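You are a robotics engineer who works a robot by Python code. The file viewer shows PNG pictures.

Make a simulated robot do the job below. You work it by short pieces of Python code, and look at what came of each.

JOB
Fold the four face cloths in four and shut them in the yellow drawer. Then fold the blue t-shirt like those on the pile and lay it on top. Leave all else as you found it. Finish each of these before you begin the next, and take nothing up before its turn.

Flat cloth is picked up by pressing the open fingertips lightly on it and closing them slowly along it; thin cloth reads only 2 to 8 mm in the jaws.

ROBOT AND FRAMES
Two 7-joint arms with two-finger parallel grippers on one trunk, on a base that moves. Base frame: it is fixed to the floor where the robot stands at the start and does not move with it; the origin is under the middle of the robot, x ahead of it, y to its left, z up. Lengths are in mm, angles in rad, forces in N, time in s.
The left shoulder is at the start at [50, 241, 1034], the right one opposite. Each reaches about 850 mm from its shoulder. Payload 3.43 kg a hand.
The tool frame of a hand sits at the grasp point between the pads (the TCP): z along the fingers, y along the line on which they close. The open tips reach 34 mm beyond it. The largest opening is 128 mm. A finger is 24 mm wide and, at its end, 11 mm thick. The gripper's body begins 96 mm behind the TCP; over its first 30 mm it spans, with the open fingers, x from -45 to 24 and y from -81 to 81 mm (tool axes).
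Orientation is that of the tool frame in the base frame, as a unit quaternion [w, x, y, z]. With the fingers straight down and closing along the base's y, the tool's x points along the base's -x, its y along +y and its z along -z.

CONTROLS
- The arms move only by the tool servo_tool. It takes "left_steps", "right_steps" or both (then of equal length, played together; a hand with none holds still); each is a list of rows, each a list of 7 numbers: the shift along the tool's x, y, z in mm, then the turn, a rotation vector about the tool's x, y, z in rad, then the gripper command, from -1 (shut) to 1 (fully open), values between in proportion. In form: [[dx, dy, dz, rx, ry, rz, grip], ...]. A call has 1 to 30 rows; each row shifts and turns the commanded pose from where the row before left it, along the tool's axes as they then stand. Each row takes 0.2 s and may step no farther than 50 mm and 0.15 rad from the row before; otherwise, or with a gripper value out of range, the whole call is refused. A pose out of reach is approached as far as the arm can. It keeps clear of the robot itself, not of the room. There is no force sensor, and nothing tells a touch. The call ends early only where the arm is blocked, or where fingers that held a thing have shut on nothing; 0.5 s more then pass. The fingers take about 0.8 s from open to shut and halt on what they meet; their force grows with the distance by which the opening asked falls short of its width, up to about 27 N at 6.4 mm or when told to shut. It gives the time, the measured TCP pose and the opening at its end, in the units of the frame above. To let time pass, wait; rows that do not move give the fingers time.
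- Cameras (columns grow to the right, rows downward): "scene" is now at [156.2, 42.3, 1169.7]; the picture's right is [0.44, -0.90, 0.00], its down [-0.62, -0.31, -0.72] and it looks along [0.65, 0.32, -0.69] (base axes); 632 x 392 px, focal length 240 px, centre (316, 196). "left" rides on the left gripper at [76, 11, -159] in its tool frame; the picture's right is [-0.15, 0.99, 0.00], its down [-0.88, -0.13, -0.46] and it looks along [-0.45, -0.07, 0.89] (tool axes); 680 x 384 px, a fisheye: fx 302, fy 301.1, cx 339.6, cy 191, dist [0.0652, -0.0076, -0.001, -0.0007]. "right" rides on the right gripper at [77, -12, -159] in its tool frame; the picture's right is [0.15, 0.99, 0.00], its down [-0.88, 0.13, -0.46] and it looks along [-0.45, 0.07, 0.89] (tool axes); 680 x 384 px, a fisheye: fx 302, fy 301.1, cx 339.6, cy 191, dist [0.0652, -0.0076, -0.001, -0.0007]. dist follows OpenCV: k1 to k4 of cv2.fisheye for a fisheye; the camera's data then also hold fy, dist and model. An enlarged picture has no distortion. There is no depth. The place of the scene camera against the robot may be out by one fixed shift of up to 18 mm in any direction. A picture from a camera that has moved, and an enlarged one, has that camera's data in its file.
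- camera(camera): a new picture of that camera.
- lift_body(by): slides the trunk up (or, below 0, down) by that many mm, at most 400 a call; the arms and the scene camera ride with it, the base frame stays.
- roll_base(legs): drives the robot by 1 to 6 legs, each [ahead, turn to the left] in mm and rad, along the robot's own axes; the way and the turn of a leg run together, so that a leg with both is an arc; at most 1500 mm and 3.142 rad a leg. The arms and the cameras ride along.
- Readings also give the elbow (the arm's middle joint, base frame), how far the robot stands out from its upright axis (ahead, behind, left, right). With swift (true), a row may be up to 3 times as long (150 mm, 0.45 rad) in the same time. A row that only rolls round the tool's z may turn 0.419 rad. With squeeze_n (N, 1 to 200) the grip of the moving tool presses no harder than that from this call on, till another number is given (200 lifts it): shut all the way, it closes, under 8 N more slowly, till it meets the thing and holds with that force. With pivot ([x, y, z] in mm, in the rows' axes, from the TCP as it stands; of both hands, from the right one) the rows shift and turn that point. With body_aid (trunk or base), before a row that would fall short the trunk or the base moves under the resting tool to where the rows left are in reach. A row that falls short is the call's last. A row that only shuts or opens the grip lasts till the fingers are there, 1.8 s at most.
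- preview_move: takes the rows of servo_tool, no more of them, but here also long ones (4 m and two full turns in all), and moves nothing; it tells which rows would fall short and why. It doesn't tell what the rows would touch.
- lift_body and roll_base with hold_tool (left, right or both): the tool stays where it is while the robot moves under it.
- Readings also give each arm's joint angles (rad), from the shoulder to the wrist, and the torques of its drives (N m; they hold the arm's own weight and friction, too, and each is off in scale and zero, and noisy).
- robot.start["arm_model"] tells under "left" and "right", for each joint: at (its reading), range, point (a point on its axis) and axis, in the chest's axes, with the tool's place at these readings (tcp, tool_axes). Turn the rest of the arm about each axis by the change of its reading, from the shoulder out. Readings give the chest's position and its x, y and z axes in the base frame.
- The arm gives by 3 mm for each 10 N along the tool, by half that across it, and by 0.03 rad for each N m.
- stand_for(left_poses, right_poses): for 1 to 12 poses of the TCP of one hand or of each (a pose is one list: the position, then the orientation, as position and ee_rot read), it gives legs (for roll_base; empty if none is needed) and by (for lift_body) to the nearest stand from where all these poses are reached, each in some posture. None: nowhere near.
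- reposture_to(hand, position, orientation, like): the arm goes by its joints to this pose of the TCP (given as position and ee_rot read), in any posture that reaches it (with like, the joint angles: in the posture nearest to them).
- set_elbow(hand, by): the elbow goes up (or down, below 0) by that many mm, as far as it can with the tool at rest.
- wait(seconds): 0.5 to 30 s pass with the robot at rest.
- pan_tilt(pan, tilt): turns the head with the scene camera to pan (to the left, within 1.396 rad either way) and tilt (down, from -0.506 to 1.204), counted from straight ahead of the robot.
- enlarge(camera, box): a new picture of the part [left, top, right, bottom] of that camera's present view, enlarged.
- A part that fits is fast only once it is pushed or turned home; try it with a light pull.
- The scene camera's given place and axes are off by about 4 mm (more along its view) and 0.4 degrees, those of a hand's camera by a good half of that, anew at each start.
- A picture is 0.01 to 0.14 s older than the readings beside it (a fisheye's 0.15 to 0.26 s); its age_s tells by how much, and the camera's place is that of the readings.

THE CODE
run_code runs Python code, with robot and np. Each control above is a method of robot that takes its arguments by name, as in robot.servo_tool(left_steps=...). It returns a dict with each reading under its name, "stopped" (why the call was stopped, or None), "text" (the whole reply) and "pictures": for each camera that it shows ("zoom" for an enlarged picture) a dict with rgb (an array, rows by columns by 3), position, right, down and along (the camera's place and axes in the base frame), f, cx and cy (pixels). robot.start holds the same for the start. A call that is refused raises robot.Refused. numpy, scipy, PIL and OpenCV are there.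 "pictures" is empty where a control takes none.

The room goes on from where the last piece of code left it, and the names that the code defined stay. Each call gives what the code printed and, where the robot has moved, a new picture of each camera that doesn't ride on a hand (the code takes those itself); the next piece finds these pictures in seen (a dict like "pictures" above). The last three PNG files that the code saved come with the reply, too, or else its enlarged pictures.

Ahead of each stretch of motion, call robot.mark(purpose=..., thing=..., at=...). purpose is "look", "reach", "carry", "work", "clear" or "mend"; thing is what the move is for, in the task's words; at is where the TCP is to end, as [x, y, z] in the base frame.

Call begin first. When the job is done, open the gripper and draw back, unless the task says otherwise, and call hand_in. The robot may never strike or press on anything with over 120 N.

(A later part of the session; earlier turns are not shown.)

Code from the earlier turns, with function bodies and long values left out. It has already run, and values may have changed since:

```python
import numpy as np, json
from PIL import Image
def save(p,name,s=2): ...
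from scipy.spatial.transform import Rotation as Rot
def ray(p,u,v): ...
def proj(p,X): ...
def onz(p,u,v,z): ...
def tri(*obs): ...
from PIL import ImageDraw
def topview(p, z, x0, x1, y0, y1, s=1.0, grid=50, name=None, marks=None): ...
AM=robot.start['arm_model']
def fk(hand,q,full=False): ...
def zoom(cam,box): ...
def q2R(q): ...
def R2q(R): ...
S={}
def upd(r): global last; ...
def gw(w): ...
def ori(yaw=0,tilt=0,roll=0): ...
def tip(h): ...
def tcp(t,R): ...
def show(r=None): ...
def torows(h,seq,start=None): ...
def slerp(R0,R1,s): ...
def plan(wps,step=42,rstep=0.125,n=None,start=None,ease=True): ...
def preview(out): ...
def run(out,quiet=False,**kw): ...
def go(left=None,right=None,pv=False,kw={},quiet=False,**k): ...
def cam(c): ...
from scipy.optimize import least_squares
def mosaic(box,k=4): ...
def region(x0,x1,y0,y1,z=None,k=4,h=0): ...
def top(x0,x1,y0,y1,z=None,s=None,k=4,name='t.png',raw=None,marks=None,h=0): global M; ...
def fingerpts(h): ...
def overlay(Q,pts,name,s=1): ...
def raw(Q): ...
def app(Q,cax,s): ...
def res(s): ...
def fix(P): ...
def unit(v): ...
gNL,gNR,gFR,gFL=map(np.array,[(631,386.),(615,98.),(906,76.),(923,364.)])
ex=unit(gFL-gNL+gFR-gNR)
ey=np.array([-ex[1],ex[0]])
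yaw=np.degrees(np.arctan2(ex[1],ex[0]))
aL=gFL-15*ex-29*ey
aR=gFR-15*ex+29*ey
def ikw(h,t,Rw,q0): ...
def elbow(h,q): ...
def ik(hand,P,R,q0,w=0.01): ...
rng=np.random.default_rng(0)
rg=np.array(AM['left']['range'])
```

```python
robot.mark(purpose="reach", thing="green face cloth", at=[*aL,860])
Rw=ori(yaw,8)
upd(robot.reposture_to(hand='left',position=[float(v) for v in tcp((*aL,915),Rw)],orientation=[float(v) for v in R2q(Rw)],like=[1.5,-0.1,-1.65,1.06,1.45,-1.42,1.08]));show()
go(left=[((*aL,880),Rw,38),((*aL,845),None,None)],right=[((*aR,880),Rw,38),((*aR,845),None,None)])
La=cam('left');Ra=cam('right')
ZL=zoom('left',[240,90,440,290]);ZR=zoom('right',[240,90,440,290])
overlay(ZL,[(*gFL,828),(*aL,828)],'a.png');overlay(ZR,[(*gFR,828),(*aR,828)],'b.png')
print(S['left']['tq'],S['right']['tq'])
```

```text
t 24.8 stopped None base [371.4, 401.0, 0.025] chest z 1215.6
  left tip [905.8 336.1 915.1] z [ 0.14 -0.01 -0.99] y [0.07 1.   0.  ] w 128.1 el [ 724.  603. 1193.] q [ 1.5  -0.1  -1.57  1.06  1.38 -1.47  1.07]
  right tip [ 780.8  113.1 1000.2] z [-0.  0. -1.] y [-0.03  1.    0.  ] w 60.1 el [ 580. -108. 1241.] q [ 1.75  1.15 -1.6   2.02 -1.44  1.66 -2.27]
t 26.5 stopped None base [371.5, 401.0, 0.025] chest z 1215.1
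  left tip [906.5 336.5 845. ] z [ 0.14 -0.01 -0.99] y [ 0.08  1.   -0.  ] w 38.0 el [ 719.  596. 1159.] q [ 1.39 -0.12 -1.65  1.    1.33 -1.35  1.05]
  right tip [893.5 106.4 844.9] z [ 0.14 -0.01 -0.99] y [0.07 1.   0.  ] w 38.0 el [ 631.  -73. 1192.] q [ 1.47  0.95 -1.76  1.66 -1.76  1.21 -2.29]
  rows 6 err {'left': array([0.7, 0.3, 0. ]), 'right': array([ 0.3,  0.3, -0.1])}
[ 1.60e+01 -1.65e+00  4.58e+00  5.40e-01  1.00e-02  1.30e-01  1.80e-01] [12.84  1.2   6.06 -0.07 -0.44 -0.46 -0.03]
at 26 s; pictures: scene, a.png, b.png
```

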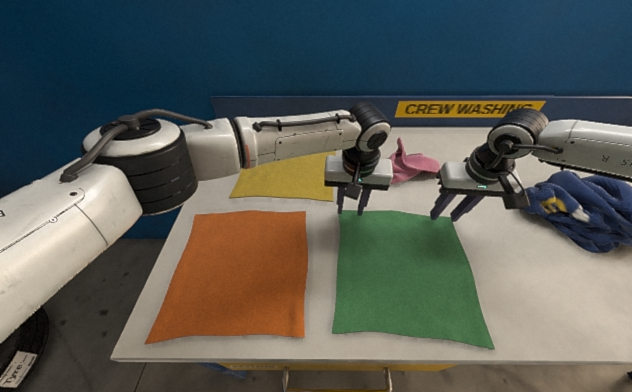

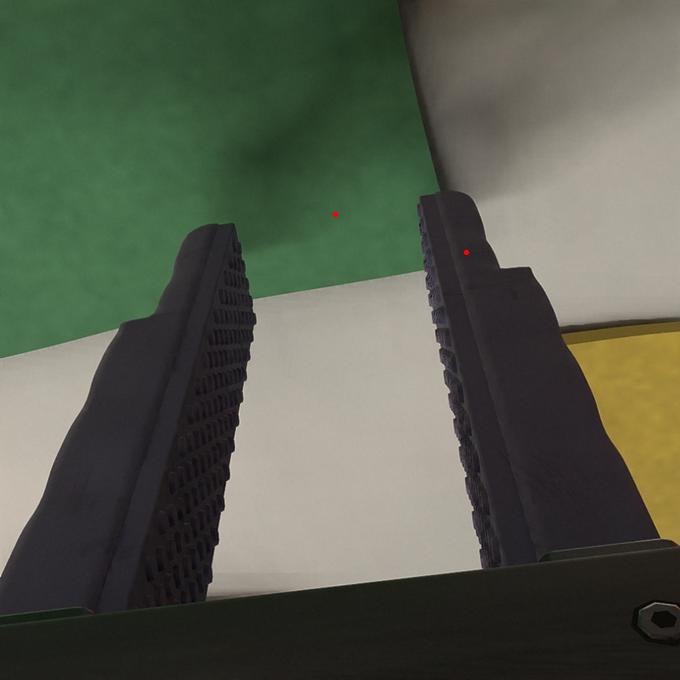

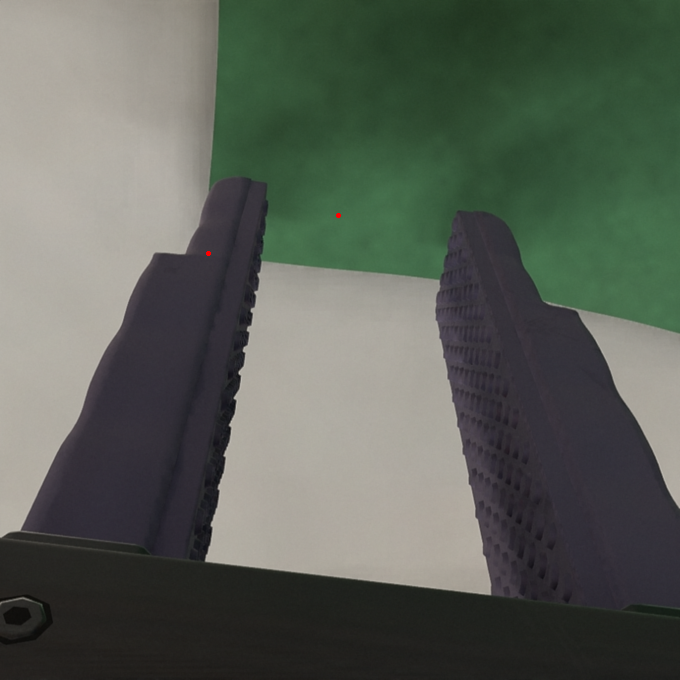

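```python
def jac(h):
    T,RT,pts,axs=fk(h,S[h]['q'],True);T=T+34*RT[:,2];return np.cross(axs,T-pts)/1000
def tqs(n=3):
    o={'left':0,'right':0}
    for i in range(n):
        r=robot.camera(camera='scene')
        for h in o:o[h]=o[h]+np.array(r[h+'_joint torques'])/n if h+'_joint torques' in r else S[h]['tq']
    return o
def force(h,t0):
    return (S['cax']@np.linalg.lstsq(jac(h),-(S[h]['tq']-t0),rcond=None)[0]).round(1)
T0={h:S[h]['tq'].copy() for h in('left','right')}
go(left=[((*aL,827),Rw,38)],right=[((*aR,827),Rw,38)],step=10)
for h in T0: print(h,force(h,T0[h]),(S[h]['tq']-T0[h]).round(2))
ZL=zoom('left',[260,110,420,270]);ZR=zoom('right',[260,110,420,270]);save(ZL,'a.png',1);save(ZR,'b.png',1)
```

```text
t 27.4 stopped None base [371.4, 401.0, 0.025] chest z 1215.2
  left tip [905.7 335.4 826.7] z [ 0.14 -0.01 -0.99] y [ 0.08  1.   -0.  ] w 38.0 el [ 716.  592. 1148.] q [ 1.36 -0.13 -1.66  0.97  1.31 -1.33  1.04]
  right tip [893.5 105.2 827. ] z [ 0.14 -0.01 -0.99] y [ 0.08  1.   -0.  ] w 38.0 el [ 633.  -71. 1185.] q [ 1.44  0.94 -1.77  1.64 -1.78  1.18 -2.28]
  rows 3 err {'left': array([-0.1, -0.8, -0.3]), 'right': array([ 0.3, -0.8,  0. ])}
left [-0.6  1.3  2.2] [-0.74 -0.81 -0.36 -0.21 -0.14  0.07 -0.09]
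right [-1.  -0.8  1.5] [-0.17 -0.81 -0.14 -0.19  0.03  0.08  0.03]
at 27 s; pictures: scene, a.png, b.png
```

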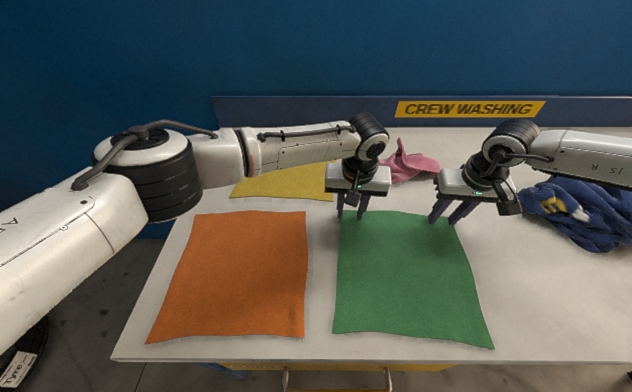

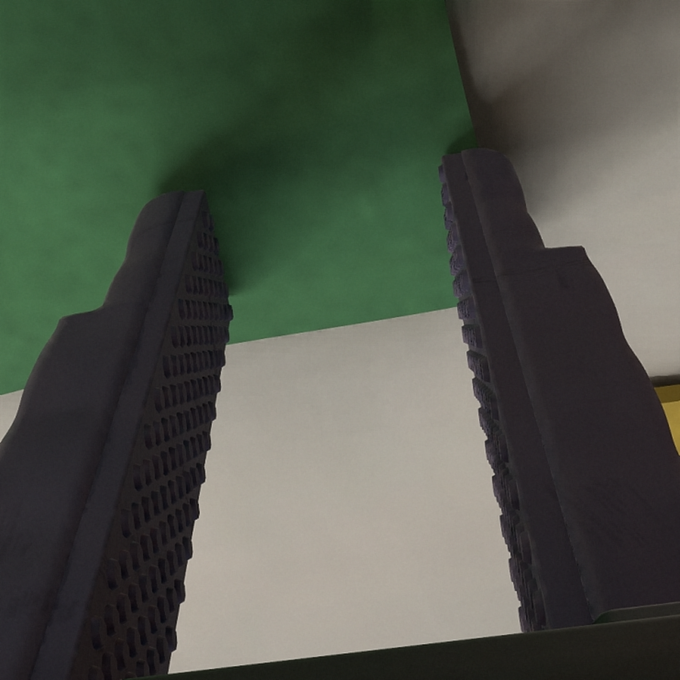

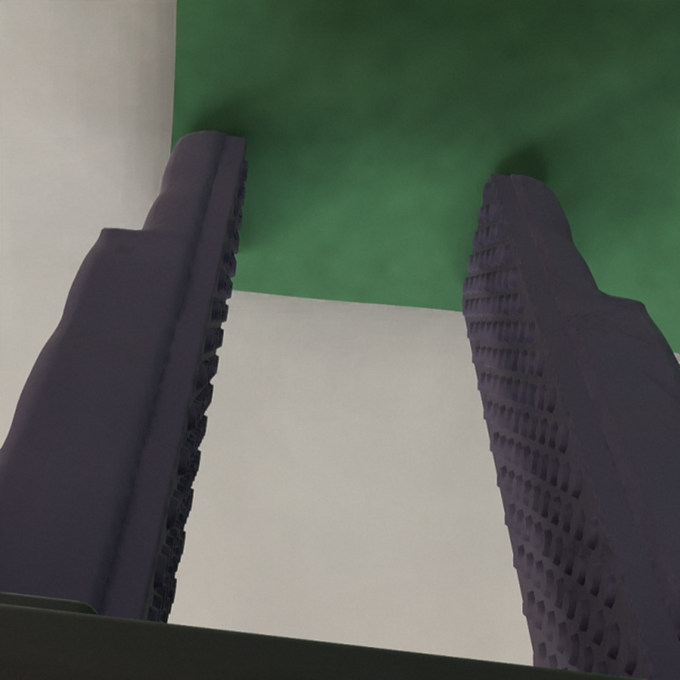

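```python
T0={h:S[h]['tq'].copy() for h in('left','right')}
go(left=[((*aL,824.5),Rw,38)],right=[((*aR,824.5),Rw,38)],step=10)
for h in T0: print(h,force(h,T0[h]),(S[h]['tq']-T0[h]).round(2))
ZL=zoom('left',[260,110,420,270]);ZR=zoom('right',[260,110,420,270]);save(ZL,'a.png',1);save(ZR,'b.png',1)
```

```text
t 27.9 stopped None base [371.4, 401.0, 0.025] chest z 1215.2
  left tip [905.6 336.3 825.2] z [ 0.14 -0.01 -0.99] y [ 0.07  1.   -0.  ] w 38.0 el [ 716.  593. 1147.] q [ 1.35 -0.13 -1.66  0.97  1.31 -1.32  1.05]
  right tip [893.5 106.2 825.8] z [ 0.14 -0.01 -0.99] y [ 0.07  1.   -0.  ] w 38.0 el [ 633.  -70. 1184.] q [ 1.44  0.94 -1.77  1.63 -1.78  1.18 -2.28]
  rows 1 err {'left': array([-0.2,  0.1,  0.7]), 'right': array([0.3, 0.2, 1.3])}
left [-0.1  0.1  1.7] [-0.74 -0.06 -0.42 -0.25 -0.01 -0.12  0.02]
right [-0.8 -0.6  2.5] [-0.7  -0.5  -0.63 -0.18  0.2  -0.11 -0.08]
at 28 s; pictures: scene, a.png, b.png
```

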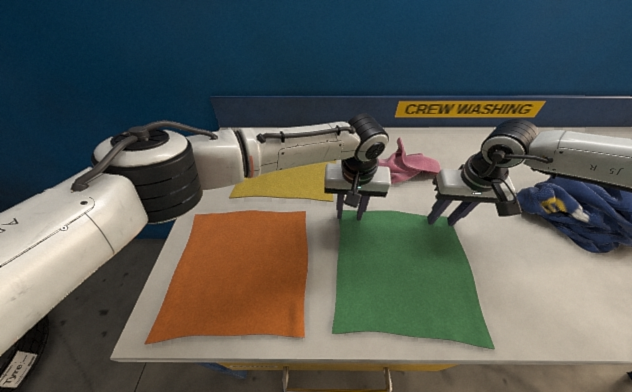

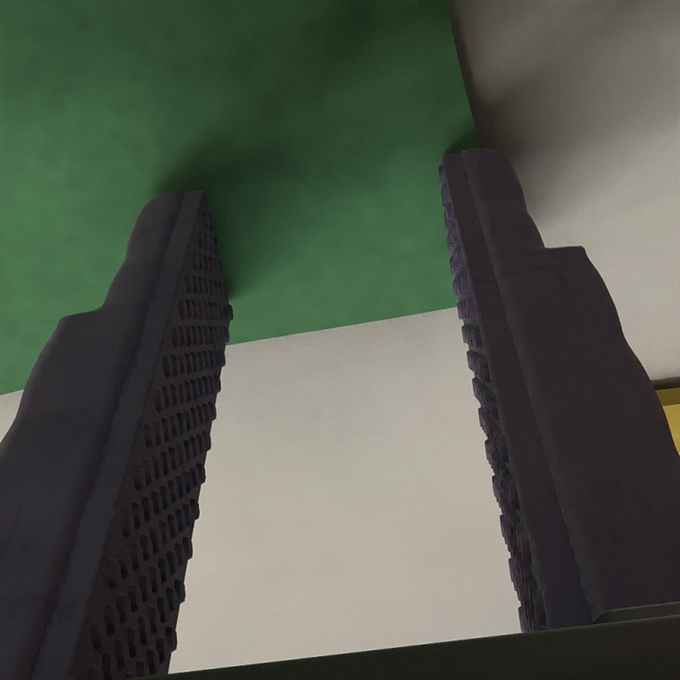

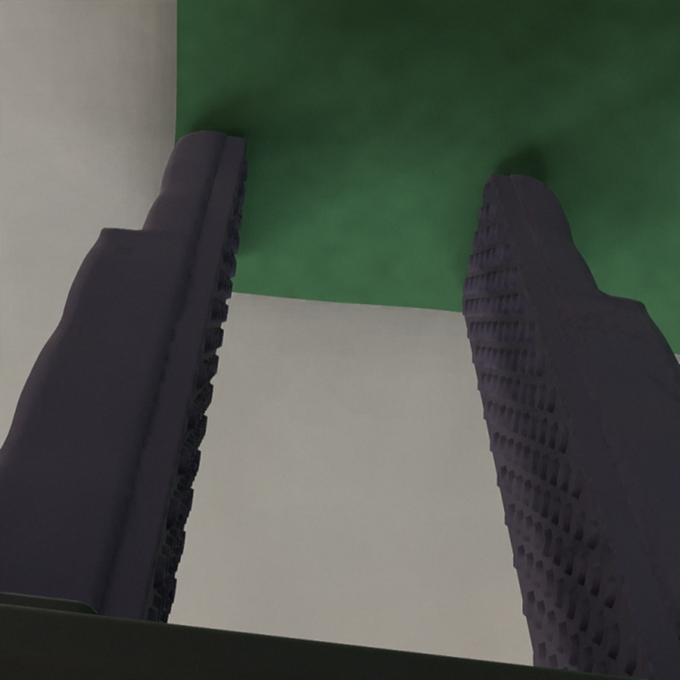

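```python
def pinch(moves,w0,n=6,z=None,quiet=False):
    """moves: {hand: xyz shift during closing}"""
    out={}
    for h,d in moves.items():
        t=tip(h);R=S[h]['R']
        if z is not None:t[2]=z
        seq=[(tcp(t+np.array(d)*min(1,(i+1)/(n-1)),R),R,gw(w0*(1-(i+1)/n))) for i in range(n)]
        out[h]=seq+[seq[-1]]*2
    return run(out,quiet=quiet)
def hz(box=(260,110,420,270),hands=('left','right'),name='h.png'):
    ims=[zoom(h,box)['rgb'] for h in hands];Image.fromarray(np.hstack(ims)).save(name)
ey3=np.r_[ey,0];ex3=np.r_[ex,0]
robot.mark(purpose="work", thing="green face cloth", at=[*aL,860])
pinch({'left':-13*ey3,'right':13*ey3},38,z=824.5)
hz()
top(800,1000,20,420,raw='r.png',k=6,h=60)
```

```text
t 34.6 stopped None base [371.4, 401.0, 0.025] chest z 1215.1
  left tip [904.6 324.1 825. ] z [ 0.14 -0.01 -0.99] y [ 0.07  1.   -0.  ] w 5.9 el [ 713.  579. 1146.] q [ 1.35 -0.18 -1.66  0.92  1.3  -1.32  1.04]
  right tip [894.4 119.9 825.4] z [ 0.14 -0.01 -0.99] y [ 0.07  1.   -0.  ] w 4.5 el [ 639.  -65. 1183.] q [ 1.43  0.91 -1.77  1.64 -1.8   1.18 -2.25]
  rows 8 err {'left': array([-0. ,  0.8,  0.5]), 'right': array([-0.3,  0.7,  0.8])}
at 35 s; pictures: scene, h.png, t.png, r.png
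```

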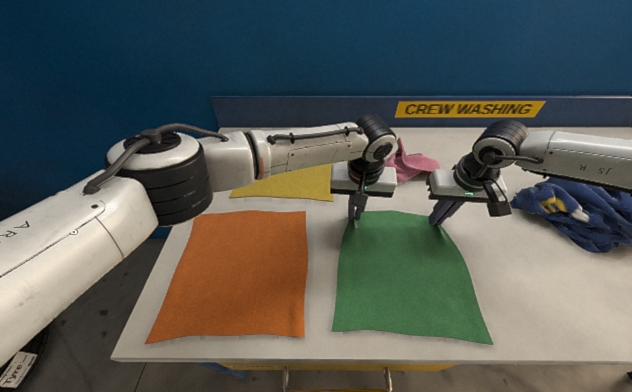

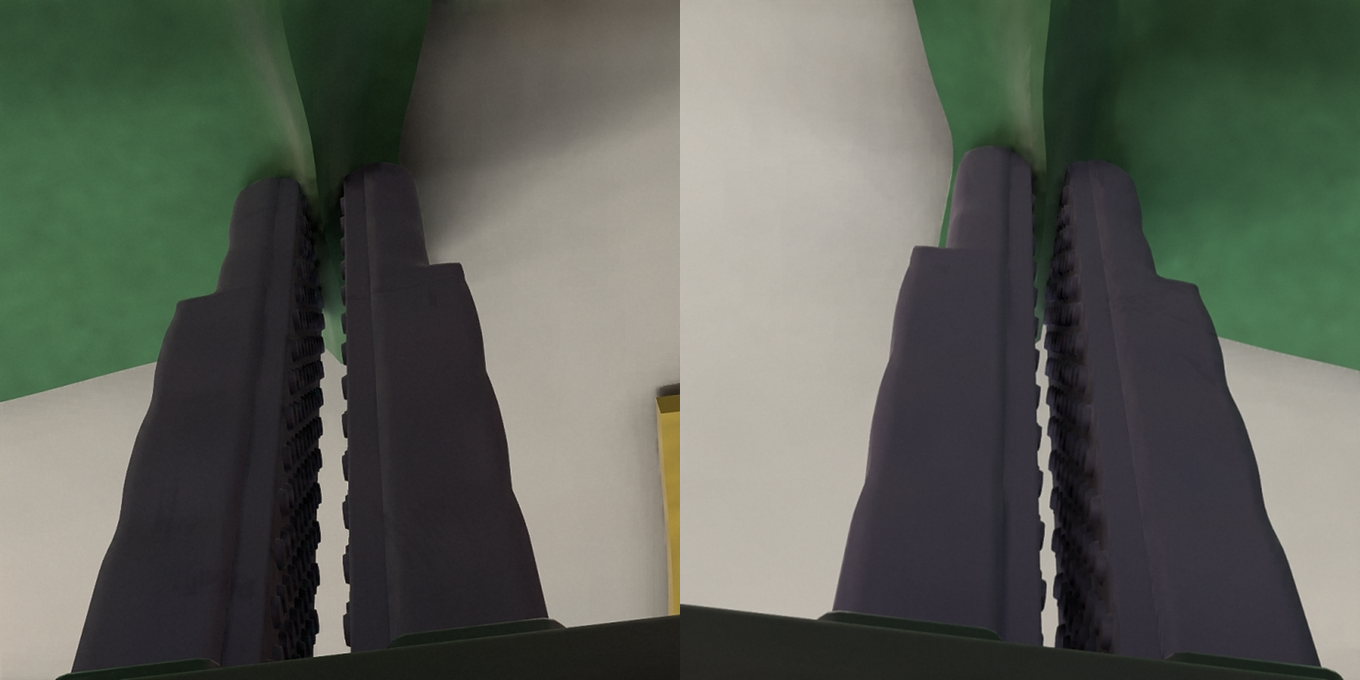

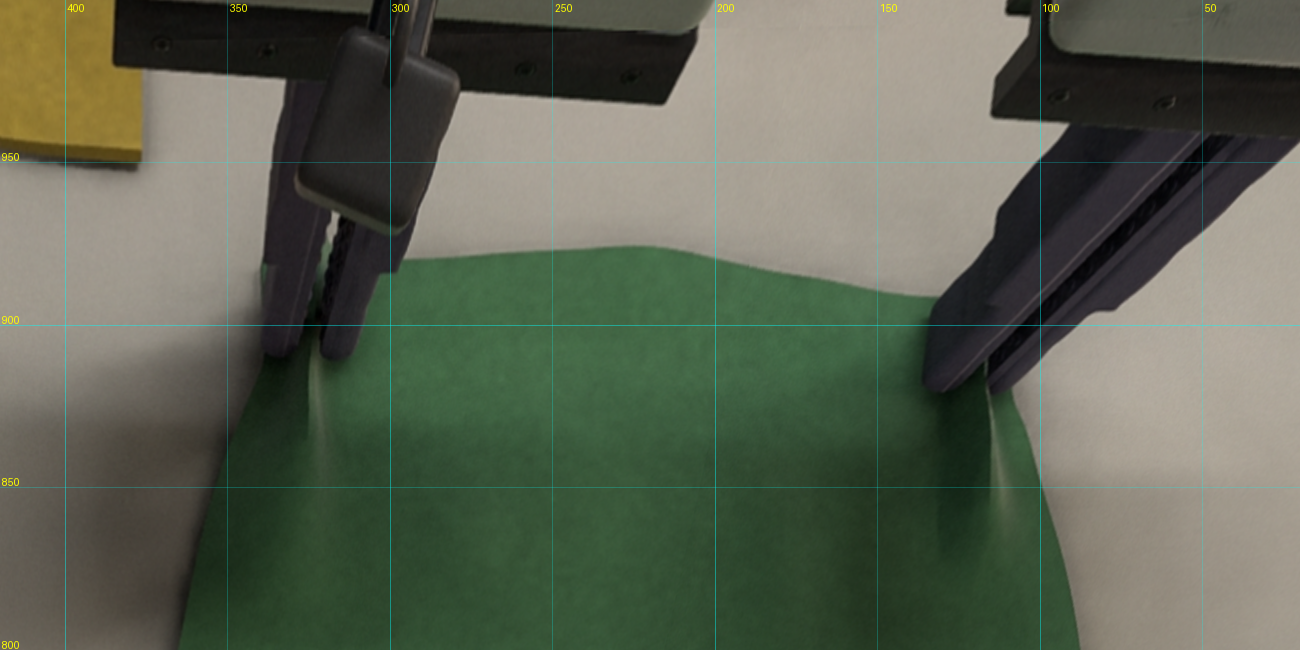

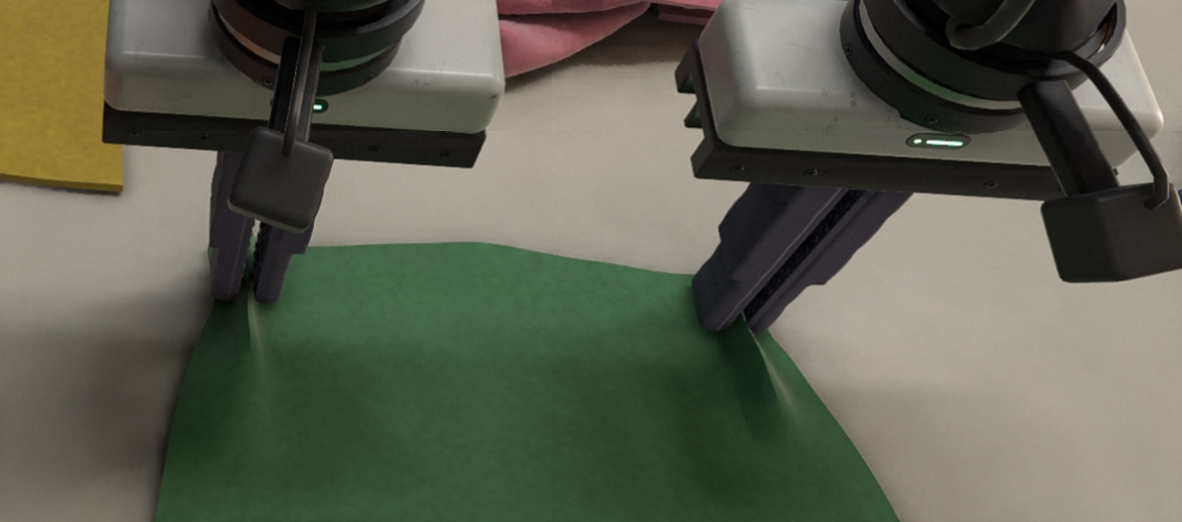

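```python
def arcw(a,b,H,n=6,R0=None,R1=None,a1=180):
    a=np.array(a,float);b=np.array(b,float);o=[]
    for th in np.radians(np.linspace(0,a1,n+1)[1:]):
        s=(1-np.cos(th))/2;s=0.7*s+0.3*th/np.pi
        p=a+(b-a)*s;p[2]+=H*np.sin(th)
        o.append((p,None if R0 is None else slerp(R0,R1,th/np.pi),None))
    return o
bL=np.r_[gNL+40*ex-42*ey,848];bR=np.r_[gNR+40*ex+42*ey,848];print(bL,bR)
R1=ori(yaw,22)
wl=arcw(tip('left'),bL,85,6,Rw,R1);wr=arcw(tip('right'),bR,85,6,Rw,R1)
go(left=wl,right=wr,step=28,pv=True)
```

```text
[667.7257427  341.10880016 848.        ] [658.04738694 136.87058628 848.        ]
13 left hand would fall short: row 12, 13 (row 12: the arm would meet the robot's body; short by 9.0 mm and 0.0 rad; the last pose is in reach with the trunk moved by -100.0 mm; with body_aid the robot looks for a place from which the rows are in reach)
right hand would fall short: row 9, 10, 11, 12, 13 (row 9: joint 4 at its end (1 is at the shoulder); short by 20.0 mm and 0.017 rad; the last pose is in reach with the trunk moved by -350.0 mm; with body_aid the robot looks for a place from which the rows are in reach)
at 35 s; pictures: scene
```

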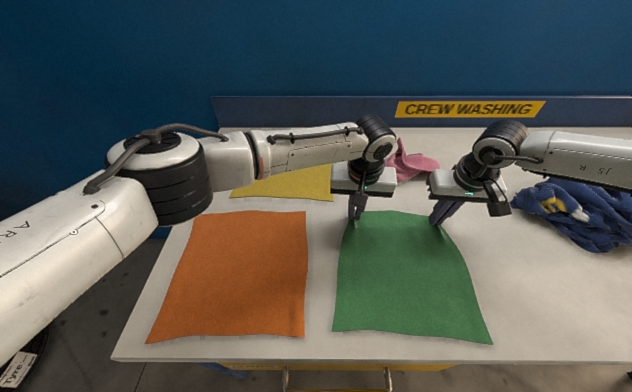

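```python
R1=ori(yaw,0)
wl=arcw(tip('left'),bL,85,6,Rw,R1);wr=arcw(tip('right'),bR,85,6,Rw,R1)
out=go(left=wl,right=wr,step=28,pv=True)
if 'short' not in preview(out):
    robot.mark(purpose="work", thing="green face cloth", at=[*bL[:2],882])
    run(out);hz((200,40,480,320));top(570,950,20,440,raw='r.png',k=4,h=60)
```

```text
13 every row is in reach
t 37.7 stopped None base [371.4, 401.0, 0.025] chest z 1216.2
  left tip [667.4 340.  847. ] z [-0. -0. -1.] y [ 0.08  1.   -0.  ] w 5.7 el [ 719.  636. 1143.] q [ 1.34  0.01 -1.7   1.82  1.32 -1.5   1.73]
  right tip [656.9 137.4 845.8] z [-0.    0.01 -1.  ] y [0.08 1.   0.01] w 4.4 el [ 538. -128. 1196.] q [ 1.43  1.3  -1.87  2.43 -1.93  1.32 -1.86]
  rows 13 err {'left': array([-0.2, -1. , -1. ]), 'right': array([-1. ,  0.2, -2.2])}
at 38 s; pictures: scene, h.png, t.png, r.png
```

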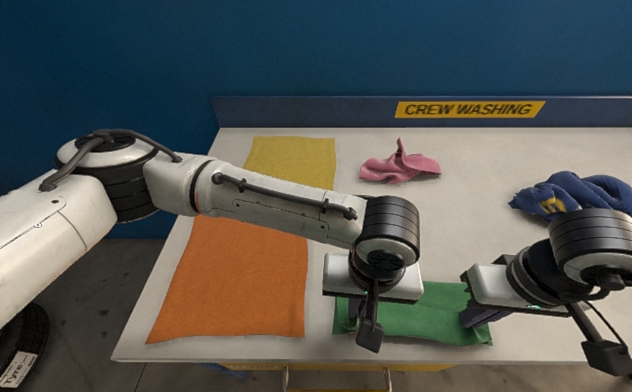

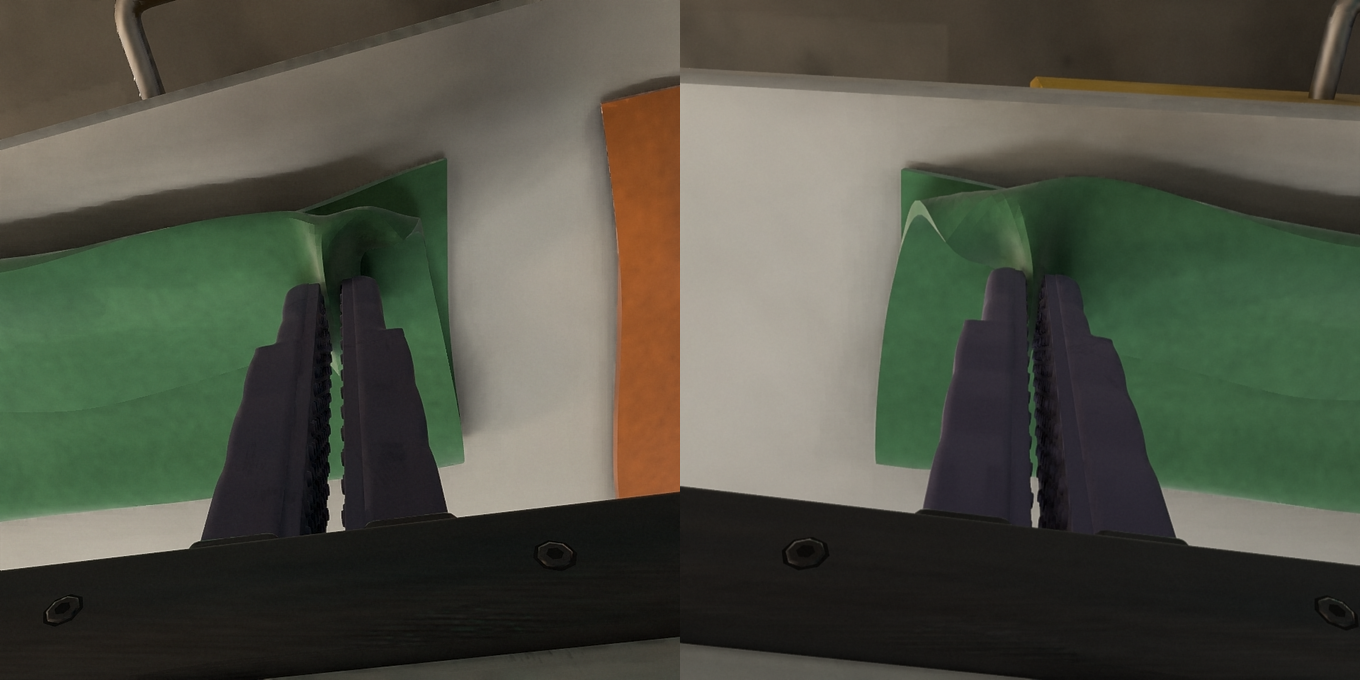

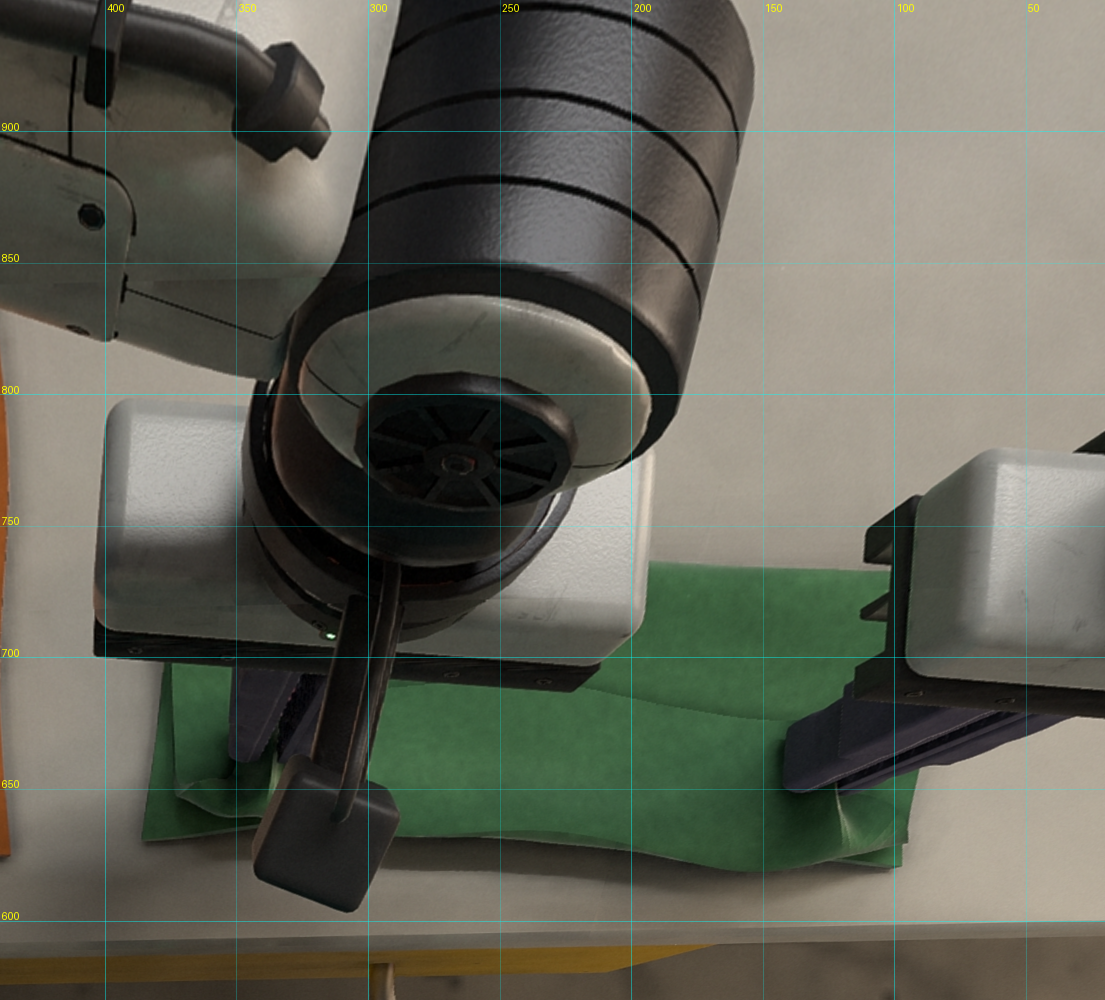

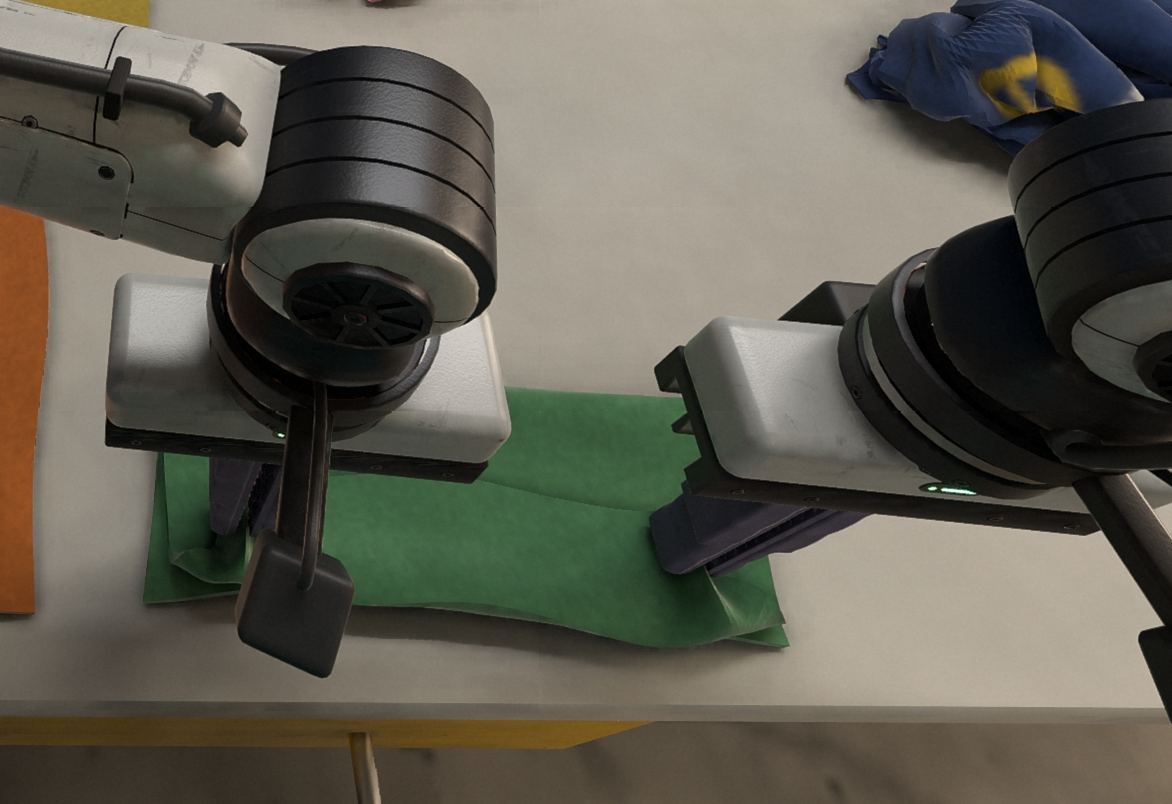

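```python
def L(p,u,v,z): return np.r_[np.array(p)[:2]+u*ex+v*ey,z]
R2=ori(yaw,12)
wl=[(L(gNL,90,-42,915),None,None),(L(gNL,160,-42,940),R2,None),(L(gNL,135,-42,900),None,None),(L(gNL,100,-42,842),None,None)]
wr=[(L(gNR,90,42,915),None,None),(L(gNR,160,42,940),R2,None),(L(gNR,135,42,900),None,None),(L(gNR,100,42,842),None,None)]
out=go(left=wl,right=wr,step=28,pv=True)
if 'short' not in preview(out):
    robot.mark(purpose="mend", thing="green face cloth", at=[*wl[-1][0][:2],876])
    run(out);hz((200,40,480,320));top(570,950,20,440,k=4,h=60)
```

```text
12 every row is in reach
t 40.4 stopped None base [371.4, 401.0, 0.025] chest z 1215.5
  left tip [727.8 337.  842.2] z [ 0.21 -0.01 -0.98] y [0.07 1.   0.  ] w 5.7 el [ 722.  633. 1156.] q [ 1.39 -0.   -1.77  1.8   1.14 -1.46  1.76]
  right tip [718.1 132.6 842.7] z [ 0.21 -0.02 -0.98] y [ 0.08  1.   -0.01] w 4.4 el [ 546. -125. 1194.] q [ 1.43  1.27 -1.9   2.4  -2.16  1.26 -1.78]
  rows 12 err {'left': array([0.2, 0.3, 0.2]), 'right': array([0.2, 0.5, 0.6])}
at 40 s; pictures: scene, h.png, t.png
```

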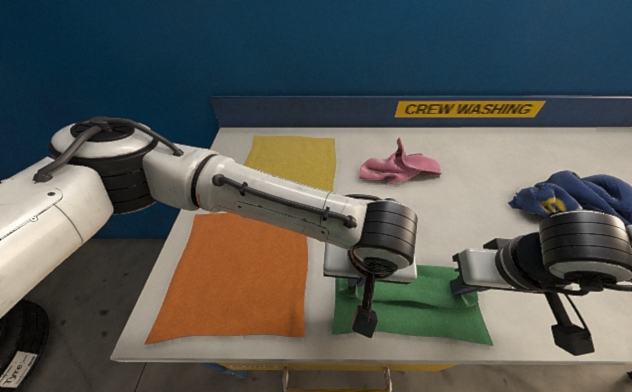

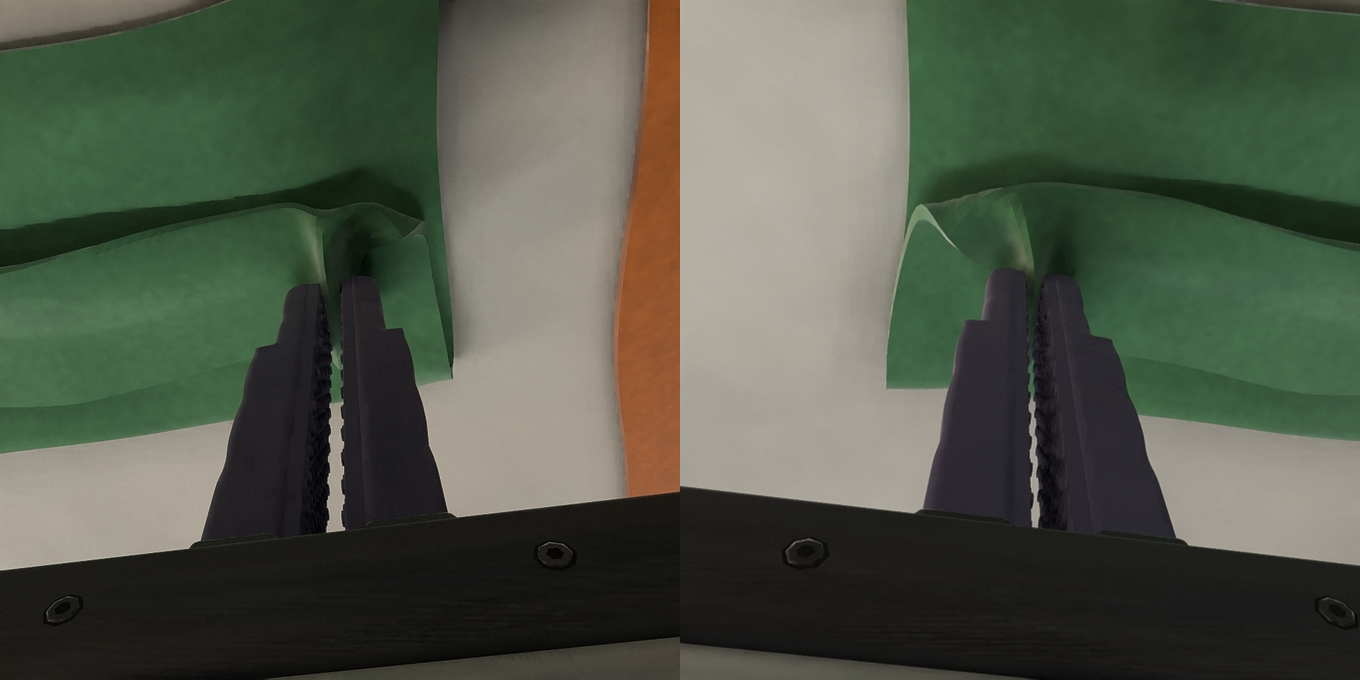

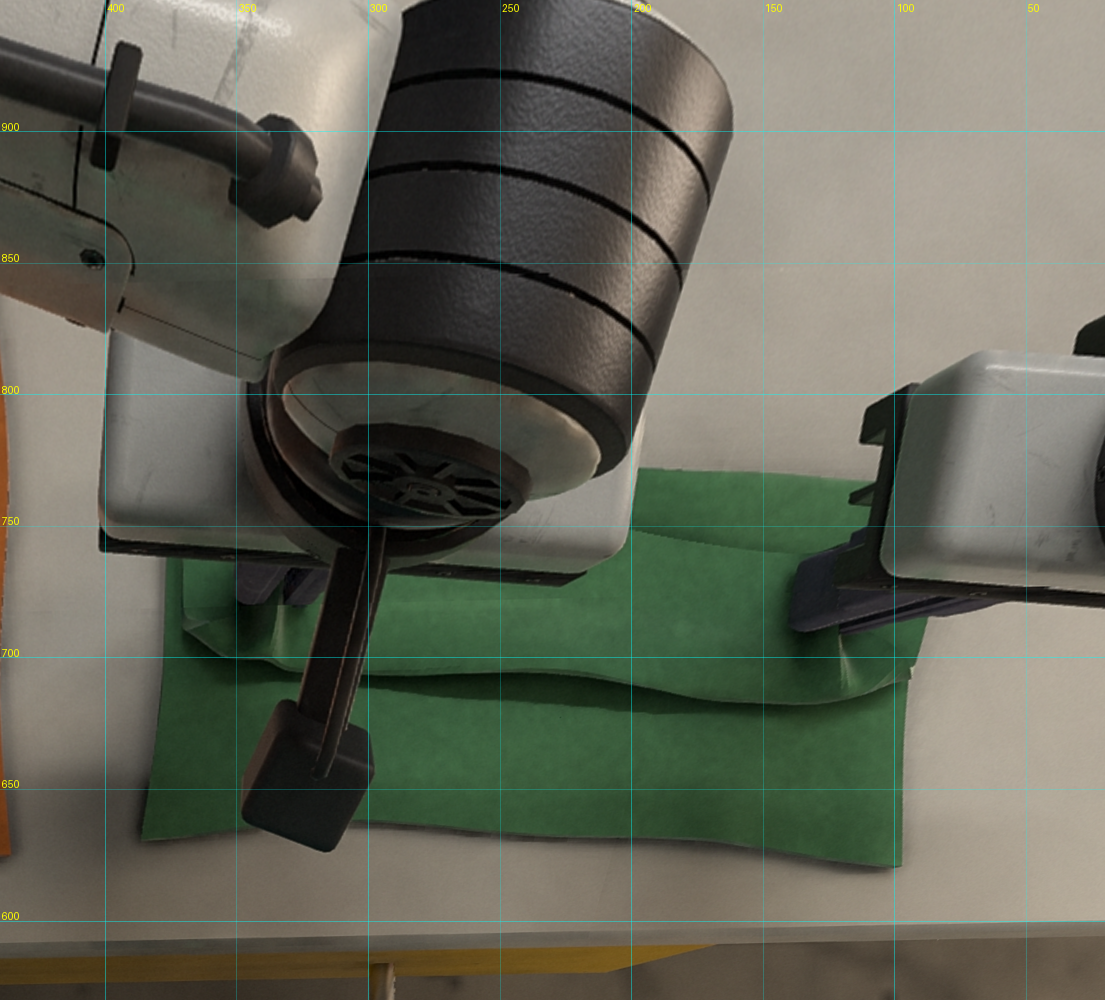

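```python
robot.mark(purpose="clear", thing="green face cloth", at=[730,345,930])
go(left=[(L(gNL,100,-34,843),None,30)],right=[(L(gNR,100,34,843),None,30)],n=3,quiet=True)
go(left=[(L(gNL,105,-30,900),ori(yaw,0),None)],right=[(L(gNR,105,30,900),ori(yaw,0),None)],step=25)
hz((200,40,480,320));top(570,950,20,440,k=4,h=60)
```

```text
t 42.5 stopped None base [371.4, 401.0, 0.025] chest z 1215.4
  left tip [732.9 347.9 900.9] z [ 0.01  0.   -1.  ] y [0.07 1.   0.  ] w 29.9 el [ 726.  648. 1177.] q [ 1.45  0.05 -1.59  1.69  1.44 -1.56  1.54]
  right tip [721.8 120.1 900.4] z [ 0. -0. -1.] y [ 0.08  1.   -0.  ] w 30.4 el [ 551.  -122.9 1213. ] q [ 1.59  1.26 -1.76  2.26 -1.68  1.43 -2.03]
  rows 3 err {'left': array([-0.7, -0.4,  0.9]), 'right': array([-0.3,  0.2,  0.4])}
at 42 s; pictures: scene, h.png, t.png
```

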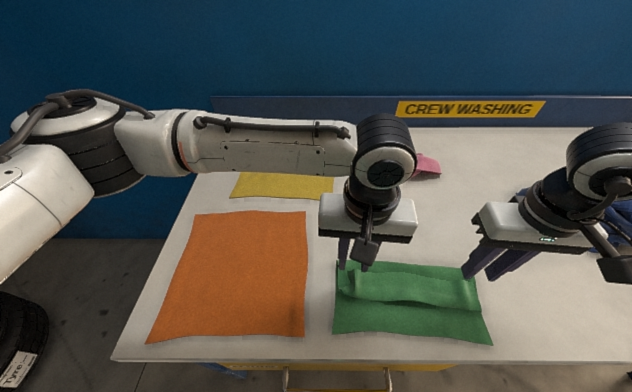

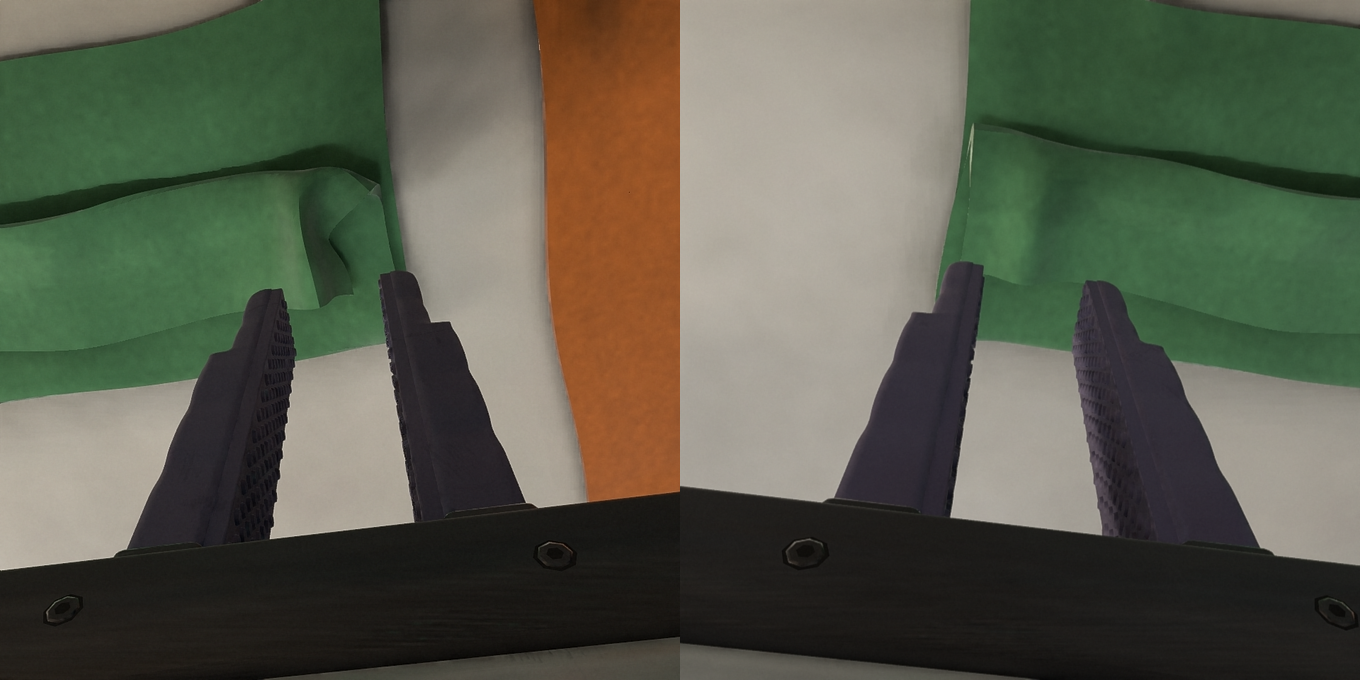

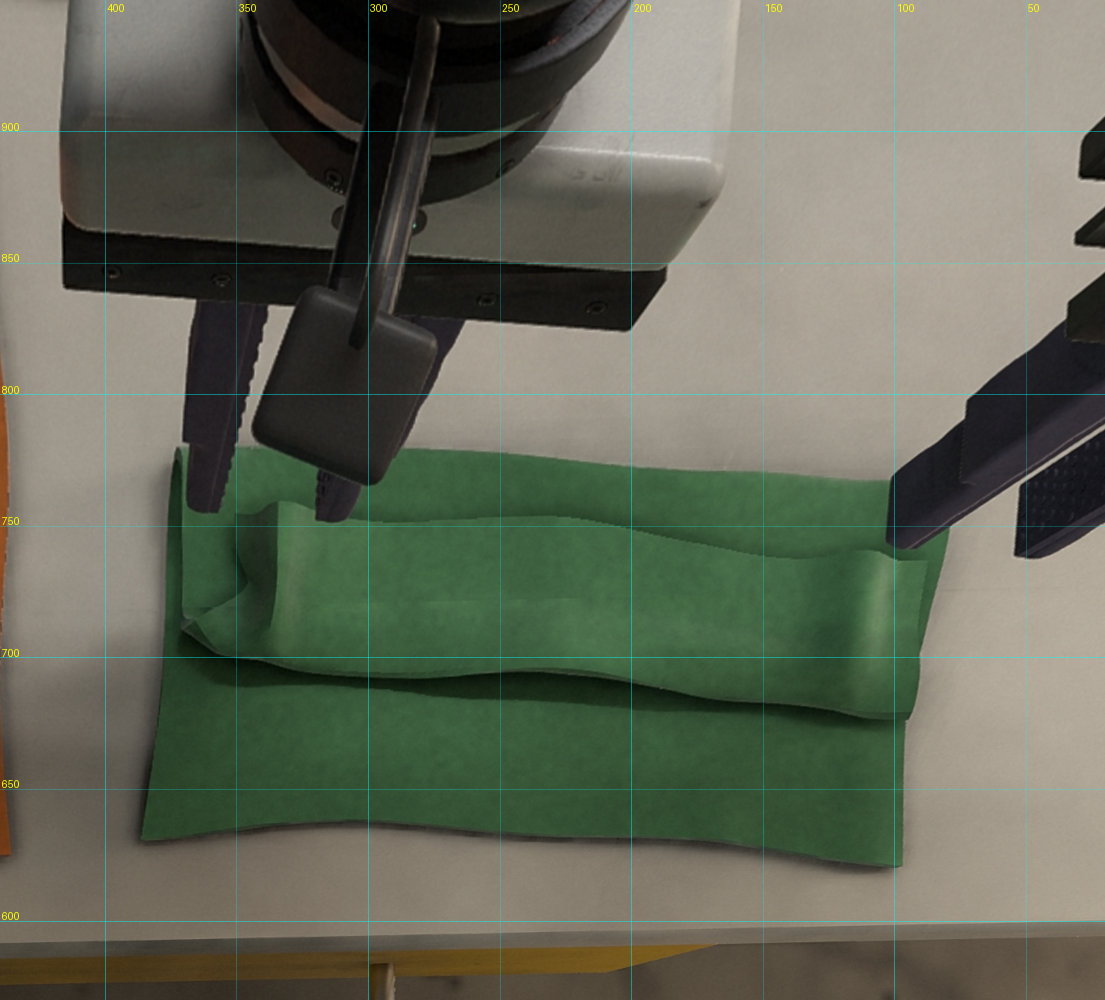

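```python
robot.mark(purpose="mend", thing="green face cloth", at=[736,303,885])
RX=ori(yaw-90,0)
RXl=ori(yaw-90,8);RXr=ori(yaw-90,-8)
print(RXl[:,2],RXr[:,2])
pL=np.array([736.,303]);pR=np.array([722.,143])
out=go(left=[((*pL,875),RXl,30),((*pL,852),None,None)],right=[((*pR,875),RXr,30),((*pR,852),None,None)],pv=True)
```

```text
[-0.01047384 -0.13877842 -0.99026807] [ 0.01047384  0.13877842 -0.99026807]
16 every row is in reach
at 42 s; pictures: scene
```

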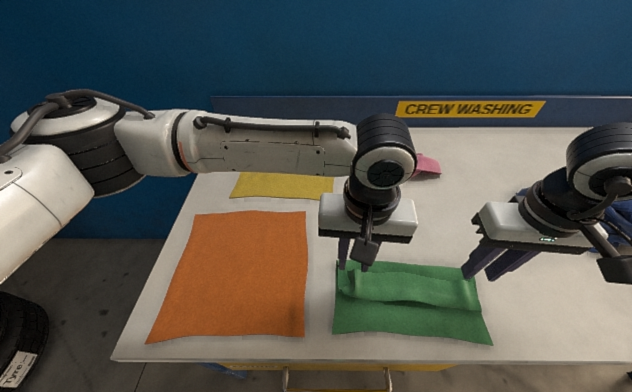

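```python
run(out)
def hv(hands=('left','right'),box=(240,90,440,290),z=None,name='h.png',pts=None):
    ims=[]
    for h in hands:
        Z=zoom(h,box);im=Image.fromarray(Z['rgb']);d=ImageDraw.Draw(im)
        if z is not None:
            P=[p+np.array([0,0,z-p[2]]) for p in fingerpts(h)]
            for idx in([0,1,5,4,0],[2,3,7,6,2]):
                d.line([tuple(v) for v in proj(Z,[P[i] for i in idx])],fill=(255,0,0))
        if pts is not None:
            for u,v in proj(Z,pts): d.ellipse([u-3,v-3,u+3,v+3],outline=(255,255,0))
        ims.append(np.array(im));HZ[h]=Z
    Image.fromarray(np.hstack(ims)).save(name)
HZ={}
hv(z=835)
```

```text
t 46.1 stopped None base [371.5, 401.0, 0.025] chest z 1215.4
  left tip [735.6 303.1 851.3] z [-0.02 -0.14 -0.99] y [ 1.   -0.08 -0.  ] w 29.9 el [ 723.  639. 1158.] q [ 1.4   0.02 -1.7   1.6   1.4  -1.31 -0.07]
  right tip [721.7 142.9 851.6] z [ 0.01  0.14 -0.99] y [ 1.   -0.08 -0.  ] w 30.4 el [ 545. -126. 1199.] q [ 1.46  1.28 -1.81  2.21 -1.73  1.2  -0.53]
  rows 16 err {'left': array([-0.3,  0.2, -0.7]), 'right': array([-0.2, -0.1, -0.4])}
at 46 s; pictures: scene, h.png
```

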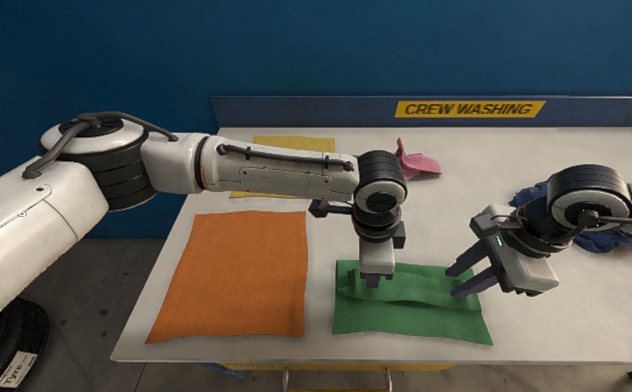

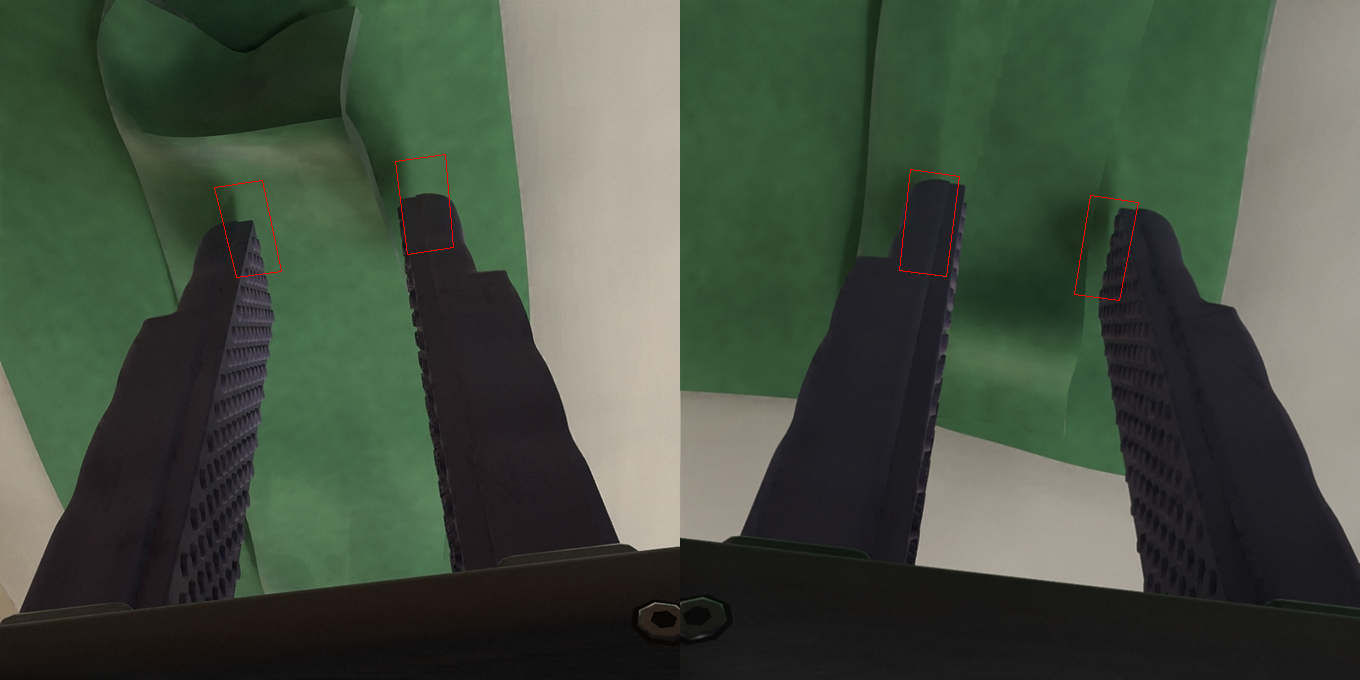

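```python
pR=np.array([728.,143])
T0={h:S[h]['tq'].copy() for h in('left','right')}
go(left=[((*pL,833.5),RXl,30)],right=[((*pR,833.5),RXr,30)],step=10)
for h in T0: print(h,force(h,T0[h]),(S[h]['tq']-T0[h]).round(2))
hv(box=(260,110,420,270))
```

```text
t 47.5 stopped None base [371.4, 401.0, 0.025] chest z 1215.4
  left tip [735.7 303.6 833.9] z [-0.01 -0.14 -0.99] y [ 1.   -0.08 -0.  ] w 29.8 el [ 721.  638. 1149.] q [ 1.36  0.02 -1.72  1.58  1.37 -1.28 -0.08]
  right tip [727.7 142.9 833.8] z [ 0.01  0.14 -0.99] y [ 1.   -0.07 -0.  ] w 20.7 el [ 552. -122. 1193.] q [ 1.42  1.25 -1.82  2.16 -1.76  1.16 -0.54]
  rows 3 err {'left': array([-0.2,  0.7,  0.4]), 'right': array([-0.2, -0.1,  0.3])}
left [0.7 0.1 0.3] [-0.37 -0.33 -0.14  0.15  0.17 -0.13 -0.03]
right [ 0.4  1.1 -0.3] [ 0.29  0.47 -0.63 -0.24  0.12  0.04  0.02]
at 48 s; pictures: scene, h.png
```

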